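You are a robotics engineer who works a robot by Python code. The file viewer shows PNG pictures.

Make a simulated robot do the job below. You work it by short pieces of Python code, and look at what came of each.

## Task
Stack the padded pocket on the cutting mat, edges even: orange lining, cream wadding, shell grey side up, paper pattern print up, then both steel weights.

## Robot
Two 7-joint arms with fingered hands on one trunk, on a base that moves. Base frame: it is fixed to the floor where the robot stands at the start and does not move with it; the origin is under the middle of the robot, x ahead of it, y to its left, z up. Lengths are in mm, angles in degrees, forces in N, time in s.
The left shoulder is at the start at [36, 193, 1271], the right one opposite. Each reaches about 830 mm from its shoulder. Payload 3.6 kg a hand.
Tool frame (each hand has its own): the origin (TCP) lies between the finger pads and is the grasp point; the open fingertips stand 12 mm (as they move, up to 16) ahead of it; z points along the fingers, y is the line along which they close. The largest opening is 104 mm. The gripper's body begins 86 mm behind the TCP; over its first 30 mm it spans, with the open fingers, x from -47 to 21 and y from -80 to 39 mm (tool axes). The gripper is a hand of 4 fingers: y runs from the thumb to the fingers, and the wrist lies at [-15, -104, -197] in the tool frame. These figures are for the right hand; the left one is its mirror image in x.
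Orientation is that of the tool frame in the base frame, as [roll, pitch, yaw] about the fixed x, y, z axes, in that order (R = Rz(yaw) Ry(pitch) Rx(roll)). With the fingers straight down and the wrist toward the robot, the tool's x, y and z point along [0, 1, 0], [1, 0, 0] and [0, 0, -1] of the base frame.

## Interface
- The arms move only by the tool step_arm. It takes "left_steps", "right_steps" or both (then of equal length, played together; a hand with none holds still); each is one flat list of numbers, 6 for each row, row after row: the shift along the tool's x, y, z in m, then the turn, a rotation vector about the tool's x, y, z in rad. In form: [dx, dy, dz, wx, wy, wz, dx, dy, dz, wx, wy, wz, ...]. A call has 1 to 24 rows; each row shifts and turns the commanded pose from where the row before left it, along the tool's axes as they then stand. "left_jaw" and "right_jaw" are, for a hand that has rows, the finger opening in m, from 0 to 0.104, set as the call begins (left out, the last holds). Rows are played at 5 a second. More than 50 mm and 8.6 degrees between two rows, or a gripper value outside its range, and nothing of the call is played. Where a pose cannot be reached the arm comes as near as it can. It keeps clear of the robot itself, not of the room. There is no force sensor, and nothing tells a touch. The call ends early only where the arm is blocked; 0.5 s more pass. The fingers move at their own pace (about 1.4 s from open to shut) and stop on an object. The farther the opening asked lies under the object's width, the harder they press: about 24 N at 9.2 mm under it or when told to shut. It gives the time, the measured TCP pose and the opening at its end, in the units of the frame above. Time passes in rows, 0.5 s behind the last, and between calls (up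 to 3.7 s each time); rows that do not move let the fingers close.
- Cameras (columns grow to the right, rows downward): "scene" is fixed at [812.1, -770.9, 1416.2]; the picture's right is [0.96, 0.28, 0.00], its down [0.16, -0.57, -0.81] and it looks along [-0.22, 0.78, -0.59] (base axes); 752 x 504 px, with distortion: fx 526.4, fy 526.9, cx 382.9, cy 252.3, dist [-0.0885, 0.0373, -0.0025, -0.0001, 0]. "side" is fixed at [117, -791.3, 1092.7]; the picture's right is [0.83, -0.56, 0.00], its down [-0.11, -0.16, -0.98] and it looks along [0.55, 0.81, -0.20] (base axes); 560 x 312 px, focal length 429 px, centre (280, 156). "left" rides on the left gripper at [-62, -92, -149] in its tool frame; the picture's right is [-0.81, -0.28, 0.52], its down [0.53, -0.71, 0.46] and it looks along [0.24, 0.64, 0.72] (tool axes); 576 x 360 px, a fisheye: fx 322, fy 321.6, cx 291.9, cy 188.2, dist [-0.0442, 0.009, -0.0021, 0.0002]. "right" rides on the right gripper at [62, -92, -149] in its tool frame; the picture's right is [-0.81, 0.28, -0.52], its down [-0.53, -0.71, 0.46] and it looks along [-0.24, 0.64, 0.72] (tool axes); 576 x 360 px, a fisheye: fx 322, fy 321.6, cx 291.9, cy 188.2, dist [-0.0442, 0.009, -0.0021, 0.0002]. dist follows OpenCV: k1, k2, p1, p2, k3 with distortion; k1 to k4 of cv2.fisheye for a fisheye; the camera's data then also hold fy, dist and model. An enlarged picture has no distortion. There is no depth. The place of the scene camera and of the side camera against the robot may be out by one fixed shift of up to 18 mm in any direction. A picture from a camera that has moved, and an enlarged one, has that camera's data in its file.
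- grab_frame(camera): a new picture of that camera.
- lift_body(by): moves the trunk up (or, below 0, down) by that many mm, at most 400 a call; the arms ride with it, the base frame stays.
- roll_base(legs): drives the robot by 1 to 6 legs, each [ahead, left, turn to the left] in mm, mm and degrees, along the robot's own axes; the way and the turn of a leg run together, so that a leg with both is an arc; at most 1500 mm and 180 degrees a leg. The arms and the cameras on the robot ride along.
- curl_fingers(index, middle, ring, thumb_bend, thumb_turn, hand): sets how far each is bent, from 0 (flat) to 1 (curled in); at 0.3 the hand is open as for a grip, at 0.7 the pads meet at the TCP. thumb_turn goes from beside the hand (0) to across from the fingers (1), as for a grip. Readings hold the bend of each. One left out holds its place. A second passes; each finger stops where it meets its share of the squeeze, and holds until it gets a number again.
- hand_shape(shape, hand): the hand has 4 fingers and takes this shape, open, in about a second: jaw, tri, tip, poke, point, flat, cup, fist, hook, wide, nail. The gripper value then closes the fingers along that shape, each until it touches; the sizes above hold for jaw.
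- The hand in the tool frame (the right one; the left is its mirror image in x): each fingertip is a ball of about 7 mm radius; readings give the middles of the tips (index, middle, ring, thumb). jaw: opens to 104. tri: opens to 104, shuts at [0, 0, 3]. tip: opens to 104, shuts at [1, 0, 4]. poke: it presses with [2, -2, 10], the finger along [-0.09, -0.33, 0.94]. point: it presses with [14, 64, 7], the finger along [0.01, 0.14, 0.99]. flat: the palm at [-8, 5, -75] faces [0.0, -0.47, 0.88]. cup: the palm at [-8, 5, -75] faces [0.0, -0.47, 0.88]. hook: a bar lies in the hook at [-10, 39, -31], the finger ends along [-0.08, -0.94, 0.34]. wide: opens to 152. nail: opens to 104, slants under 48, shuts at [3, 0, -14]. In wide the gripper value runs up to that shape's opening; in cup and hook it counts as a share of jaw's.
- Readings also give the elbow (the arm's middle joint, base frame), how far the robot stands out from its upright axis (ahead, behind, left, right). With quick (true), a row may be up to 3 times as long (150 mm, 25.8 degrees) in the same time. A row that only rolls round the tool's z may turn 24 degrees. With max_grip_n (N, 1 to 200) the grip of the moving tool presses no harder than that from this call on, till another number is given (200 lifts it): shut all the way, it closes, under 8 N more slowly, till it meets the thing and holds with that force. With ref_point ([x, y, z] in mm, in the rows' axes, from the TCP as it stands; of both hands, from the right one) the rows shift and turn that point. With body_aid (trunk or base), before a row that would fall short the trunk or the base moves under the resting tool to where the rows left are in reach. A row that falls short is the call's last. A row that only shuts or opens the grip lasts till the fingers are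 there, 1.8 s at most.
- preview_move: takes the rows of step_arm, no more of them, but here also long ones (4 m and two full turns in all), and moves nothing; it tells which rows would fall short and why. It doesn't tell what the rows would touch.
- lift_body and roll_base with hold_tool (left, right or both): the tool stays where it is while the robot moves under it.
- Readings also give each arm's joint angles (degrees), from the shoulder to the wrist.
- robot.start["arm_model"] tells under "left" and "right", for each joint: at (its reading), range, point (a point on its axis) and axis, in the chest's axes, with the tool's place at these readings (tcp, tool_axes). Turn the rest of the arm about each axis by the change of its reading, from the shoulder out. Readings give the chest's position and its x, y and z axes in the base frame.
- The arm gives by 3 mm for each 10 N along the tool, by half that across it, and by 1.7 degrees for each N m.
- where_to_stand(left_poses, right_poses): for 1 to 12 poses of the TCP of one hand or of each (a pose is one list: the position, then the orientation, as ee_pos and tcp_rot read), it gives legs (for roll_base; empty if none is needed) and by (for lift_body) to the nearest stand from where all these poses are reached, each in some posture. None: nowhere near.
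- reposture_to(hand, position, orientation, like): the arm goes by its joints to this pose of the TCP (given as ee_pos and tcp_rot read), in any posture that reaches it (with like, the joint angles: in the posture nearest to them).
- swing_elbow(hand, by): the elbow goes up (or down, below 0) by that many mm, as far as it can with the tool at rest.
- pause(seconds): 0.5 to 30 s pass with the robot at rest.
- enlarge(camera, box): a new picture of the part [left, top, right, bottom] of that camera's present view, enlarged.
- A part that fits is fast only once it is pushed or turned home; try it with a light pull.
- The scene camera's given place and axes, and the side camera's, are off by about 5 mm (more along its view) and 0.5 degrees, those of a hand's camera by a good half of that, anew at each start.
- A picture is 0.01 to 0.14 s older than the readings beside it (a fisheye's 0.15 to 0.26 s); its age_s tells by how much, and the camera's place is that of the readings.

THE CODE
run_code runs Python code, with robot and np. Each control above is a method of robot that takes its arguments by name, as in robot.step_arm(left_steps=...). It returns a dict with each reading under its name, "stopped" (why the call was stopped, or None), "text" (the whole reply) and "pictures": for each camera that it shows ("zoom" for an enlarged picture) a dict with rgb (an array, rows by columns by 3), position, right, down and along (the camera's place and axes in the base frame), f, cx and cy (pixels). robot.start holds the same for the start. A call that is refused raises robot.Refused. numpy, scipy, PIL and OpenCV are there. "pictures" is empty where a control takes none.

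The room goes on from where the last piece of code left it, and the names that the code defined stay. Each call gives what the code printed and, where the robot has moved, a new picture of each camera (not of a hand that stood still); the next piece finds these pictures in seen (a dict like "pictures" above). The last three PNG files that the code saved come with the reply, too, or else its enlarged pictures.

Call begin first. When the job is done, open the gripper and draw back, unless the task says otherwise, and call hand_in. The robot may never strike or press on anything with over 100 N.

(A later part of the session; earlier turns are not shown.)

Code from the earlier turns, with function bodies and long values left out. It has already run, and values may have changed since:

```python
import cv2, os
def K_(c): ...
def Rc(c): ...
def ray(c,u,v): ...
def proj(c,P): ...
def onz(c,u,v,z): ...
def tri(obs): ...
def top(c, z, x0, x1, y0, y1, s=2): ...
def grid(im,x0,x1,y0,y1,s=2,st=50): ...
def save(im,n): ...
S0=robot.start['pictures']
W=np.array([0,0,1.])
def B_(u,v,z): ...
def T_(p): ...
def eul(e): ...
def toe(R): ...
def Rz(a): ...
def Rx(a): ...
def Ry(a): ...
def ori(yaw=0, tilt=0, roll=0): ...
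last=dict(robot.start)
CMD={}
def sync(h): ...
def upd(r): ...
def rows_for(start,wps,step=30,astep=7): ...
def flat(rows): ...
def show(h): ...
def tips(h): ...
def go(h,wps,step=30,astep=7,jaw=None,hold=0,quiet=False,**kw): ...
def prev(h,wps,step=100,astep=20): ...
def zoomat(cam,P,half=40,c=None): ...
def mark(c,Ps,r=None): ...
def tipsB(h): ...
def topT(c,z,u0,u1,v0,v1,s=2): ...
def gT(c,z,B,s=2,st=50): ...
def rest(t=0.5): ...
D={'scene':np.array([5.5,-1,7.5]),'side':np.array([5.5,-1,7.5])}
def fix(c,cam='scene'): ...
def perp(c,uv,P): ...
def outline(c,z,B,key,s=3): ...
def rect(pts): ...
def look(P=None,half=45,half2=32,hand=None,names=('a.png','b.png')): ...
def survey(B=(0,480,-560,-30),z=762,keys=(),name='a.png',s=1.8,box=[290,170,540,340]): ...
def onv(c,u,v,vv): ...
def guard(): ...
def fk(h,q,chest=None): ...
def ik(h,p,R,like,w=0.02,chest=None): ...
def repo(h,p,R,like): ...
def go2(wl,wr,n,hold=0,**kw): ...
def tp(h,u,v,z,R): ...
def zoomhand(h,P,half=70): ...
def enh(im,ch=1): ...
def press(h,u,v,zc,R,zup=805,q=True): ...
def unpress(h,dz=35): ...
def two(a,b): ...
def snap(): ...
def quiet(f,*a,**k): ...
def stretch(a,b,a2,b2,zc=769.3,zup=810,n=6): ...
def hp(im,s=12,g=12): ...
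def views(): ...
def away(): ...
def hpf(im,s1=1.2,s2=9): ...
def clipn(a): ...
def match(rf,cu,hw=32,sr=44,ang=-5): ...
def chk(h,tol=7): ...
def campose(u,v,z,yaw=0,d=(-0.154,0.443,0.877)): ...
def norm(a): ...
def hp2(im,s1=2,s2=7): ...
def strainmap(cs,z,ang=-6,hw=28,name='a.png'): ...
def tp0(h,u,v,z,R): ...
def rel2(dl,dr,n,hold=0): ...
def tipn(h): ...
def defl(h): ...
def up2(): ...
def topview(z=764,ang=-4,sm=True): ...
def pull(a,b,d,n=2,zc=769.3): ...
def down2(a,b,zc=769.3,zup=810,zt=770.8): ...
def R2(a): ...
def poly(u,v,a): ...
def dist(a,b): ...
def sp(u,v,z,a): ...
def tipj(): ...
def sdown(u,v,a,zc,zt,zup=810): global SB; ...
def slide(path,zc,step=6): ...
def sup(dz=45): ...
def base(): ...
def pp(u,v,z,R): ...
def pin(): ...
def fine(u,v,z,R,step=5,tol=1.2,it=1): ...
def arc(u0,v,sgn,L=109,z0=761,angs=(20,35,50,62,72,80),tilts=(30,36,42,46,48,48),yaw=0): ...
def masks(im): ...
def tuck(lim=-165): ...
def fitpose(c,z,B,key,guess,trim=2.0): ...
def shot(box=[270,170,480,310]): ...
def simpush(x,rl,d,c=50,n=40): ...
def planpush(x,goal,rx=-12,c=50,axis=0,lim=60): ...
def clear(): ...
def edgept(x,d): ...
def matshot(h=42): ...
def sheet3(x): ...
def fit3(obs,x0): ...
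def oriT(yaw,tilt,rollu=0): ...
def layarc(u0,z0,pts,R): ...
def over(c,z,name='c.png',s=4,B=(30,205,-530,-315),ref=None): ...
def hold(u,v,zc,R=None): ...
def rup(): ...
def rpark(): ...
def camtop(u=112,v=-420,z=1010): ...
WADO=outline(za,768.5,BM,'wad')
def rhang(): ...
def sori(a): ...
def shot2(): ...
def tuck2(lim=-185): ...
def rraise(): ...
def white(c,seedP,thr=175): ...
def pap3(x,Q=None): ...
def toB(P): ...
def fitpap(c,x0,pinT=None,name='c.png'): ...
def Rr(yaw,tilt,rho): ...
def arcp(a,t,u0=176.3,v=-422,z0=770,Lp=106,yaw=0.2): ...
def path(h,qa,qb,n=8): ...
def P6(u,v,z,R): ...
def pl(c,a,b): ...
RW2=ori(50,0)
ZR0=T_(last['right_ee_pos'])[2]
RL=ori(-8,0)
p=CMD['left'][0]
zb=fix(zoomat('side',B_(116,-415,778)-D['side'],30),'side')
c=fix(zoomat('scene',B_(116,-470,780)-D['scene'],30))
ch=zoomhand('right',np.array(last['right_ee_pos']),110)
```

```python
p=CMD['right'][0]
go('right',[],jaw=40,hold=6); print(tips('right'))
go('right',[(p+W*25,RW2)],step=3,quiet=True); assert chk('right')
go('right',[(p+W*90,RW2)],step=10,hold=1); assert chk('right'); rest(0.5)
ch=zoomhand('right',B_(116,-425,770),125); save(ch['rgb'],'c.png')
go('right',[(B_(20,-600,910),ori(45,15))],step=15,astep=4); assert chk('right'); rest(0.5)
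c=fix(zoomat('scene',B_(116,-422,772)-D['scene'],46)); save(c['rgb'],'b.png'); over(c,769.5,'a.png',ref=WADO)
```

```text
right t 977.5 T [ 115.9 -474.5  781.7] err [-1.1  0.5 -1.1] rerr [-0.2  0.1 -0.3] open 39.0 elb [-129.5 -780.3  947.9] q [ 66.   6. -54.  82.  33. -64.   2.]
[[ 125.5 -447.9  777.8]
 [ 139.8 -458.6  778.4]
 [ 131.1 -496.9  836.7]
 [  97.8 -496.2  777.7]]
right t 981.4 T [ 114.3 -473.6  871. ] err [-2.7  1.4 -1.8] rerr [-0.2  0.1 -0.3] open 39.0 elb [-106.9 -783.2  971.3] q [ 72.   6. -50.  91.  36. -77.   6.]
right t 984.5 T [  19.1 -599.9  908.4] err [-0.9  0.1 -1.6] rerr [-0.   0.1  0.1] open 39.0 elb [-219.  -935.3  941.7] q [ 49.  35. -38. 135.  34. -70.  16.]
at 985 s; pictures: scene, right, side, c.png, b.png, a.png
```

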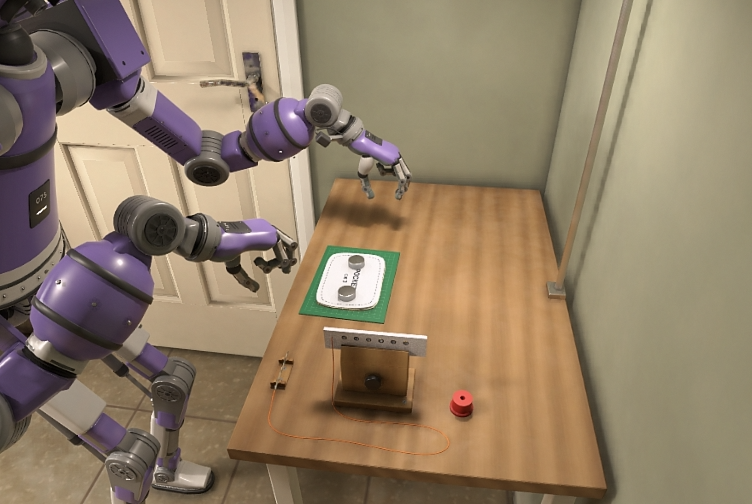

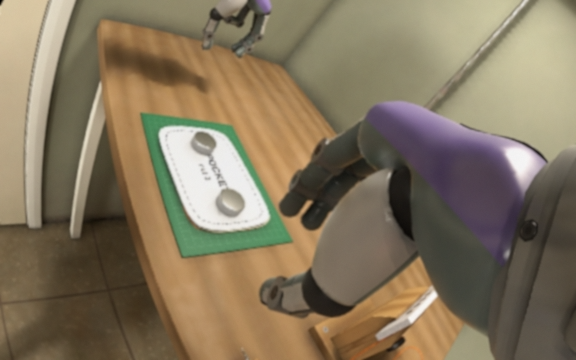

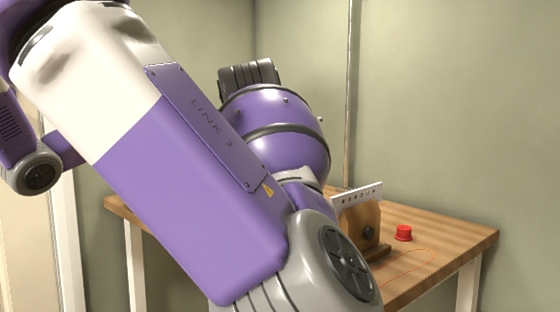

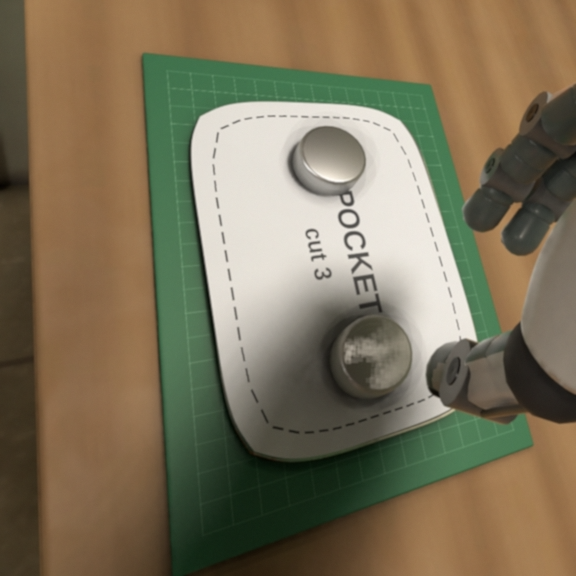

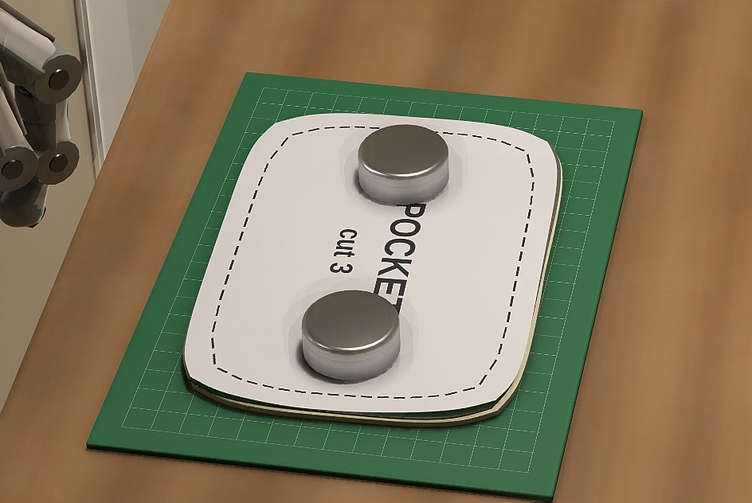

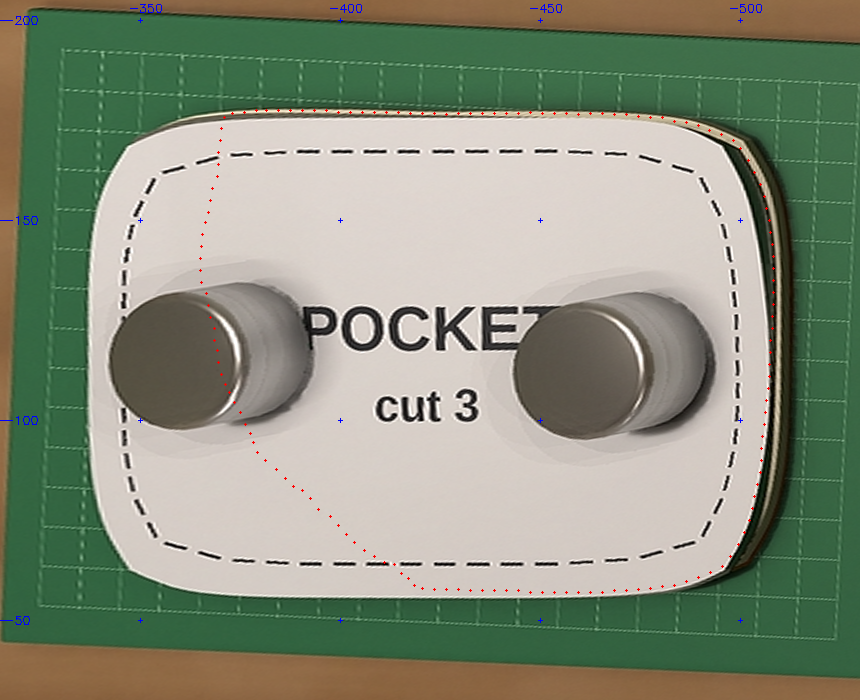

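```python
go('left',[(B_(150,-310,865),ori(0,0))],step=15,astep=5,quiet=True); assert chk('left'); guard()
c=camtop(z=1030); save(gT(c,770,(20,215,-540,-300),3.2),'a.png')
go('left',[(B_(120,-340,900),ori(0,10))],step=15,astep=5,jaw=104); chk('left'); guard()
upd(robot.swing_elbow(hand='right',by=-40)); sync('right')
go('right',[(B_(20,-620,940),ori(35,15))],step=15,astep=4,jaw=104); chk('right')
upd(robot.roll_base(legs=[[-200,0,0]])); print(last['stopped']); sync('left'); sync('right'); base(); show('left'); show('right')
rest(4.0)
c=fix(zoomat('scene',B_(116,-422,772)-D['scene'],46)); save(c['rgb'],'b.png')
now=robot.grab_frame(camera='scene')['pictures']['scene']['rgb']
save(np.hstack([S0['scene']['rgb'][:,170:640],now[:,170:640]]),'c.png')
```

```text
left t 990.5 T [ 119.6 -339.6  900.8] err [-0.4  0.4  0.8] rerr [ 0.   0.1 -0.3] open 97.8 elb [-245.  -272.1  906.7] q [ 40.  22.  -1. 122.  17. -86.  13.]
right t 992.8 T [  20.9 -619.4  939.3] err [ 0.9  0.6 -0.7] rerr [-0.3  0.2 -0. ] open 95.4 elb [-237.8 -870.6  901.6] q [ 41.  21. -24. 140.  26. -88.  11.]
None
base [-601.8 -578.6    0. ] 9.2 [-414.0, 122.0] [-551.7 -579.2 1190.6]
left t 994.8 T [ -78.3 -340.1  901.2] err [0. 0. 0.] rerr [0. 0. 0.] open 97.8 elb [-442.2 -273.   906.6] q [ 40.  22.  -1. 122.  17. -86.  13.]
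right t 994.8 T [-178.4 -621.3  940.4] err [0. 0. 0.] rerr [0. 0. 0.] open 95.4 elb [-439.2 -874.1  899.8] q [ 41.  21. -24. 140.  26. -88.  11.]
at 1000 s; pictures: scene, right, left, side, a.png, b.png, c.png
```

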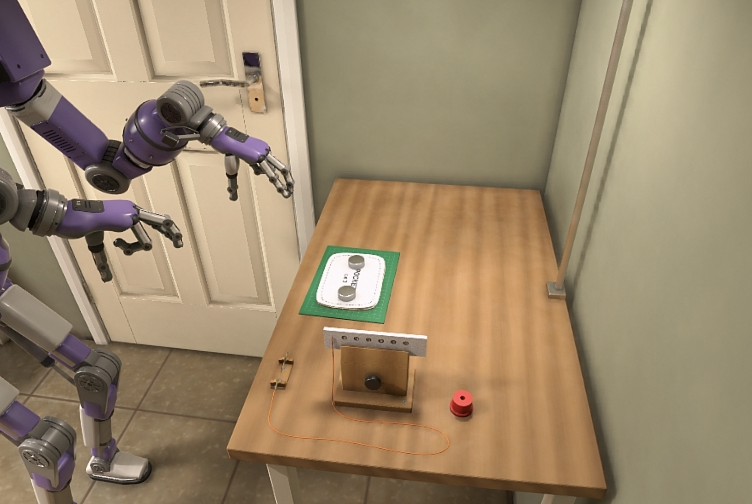

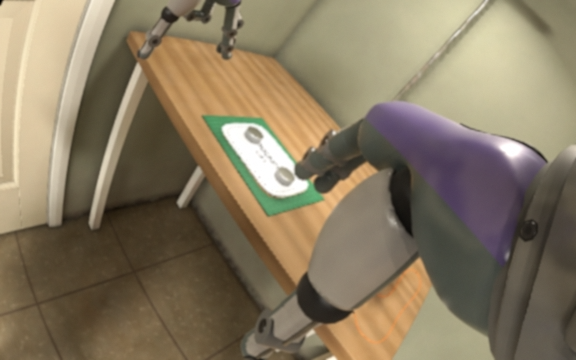

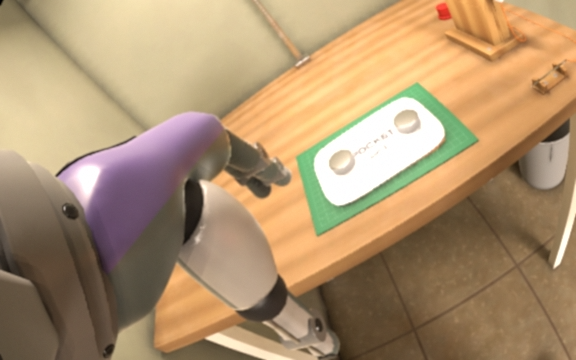

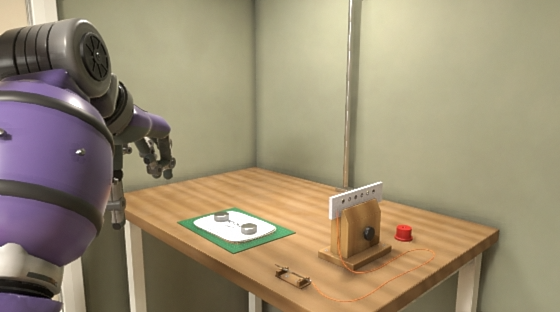

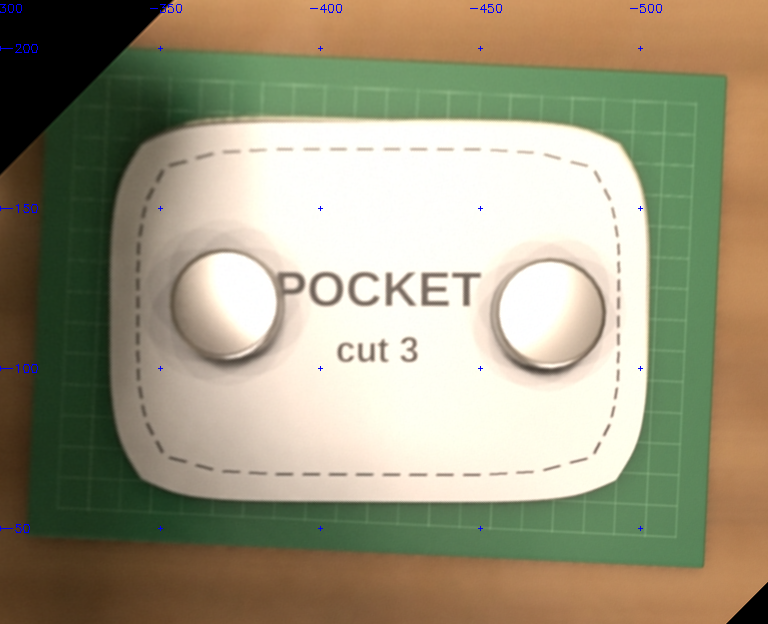

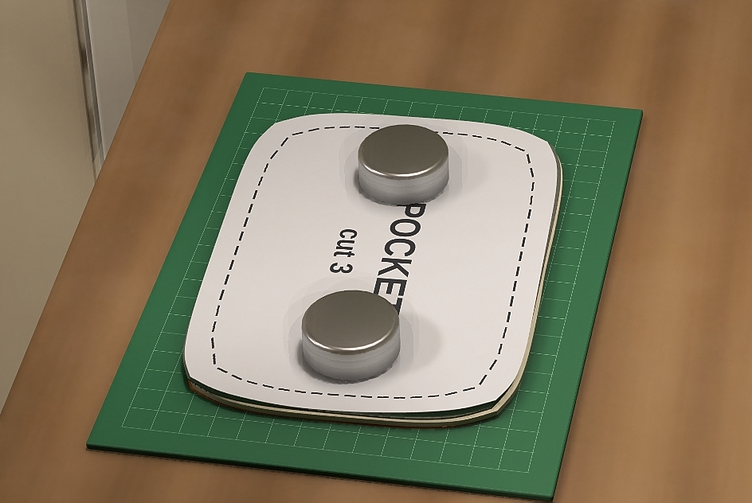

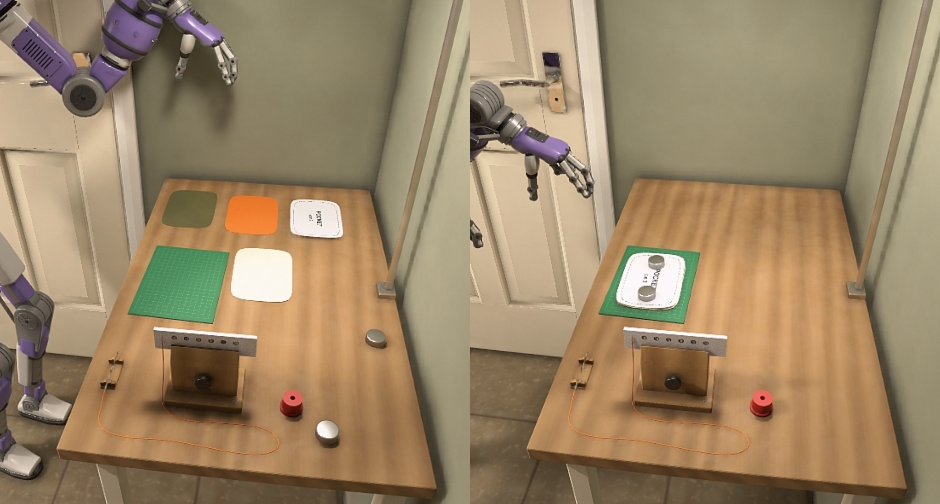

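Request:
hand_in()

```text
Handed in.
```

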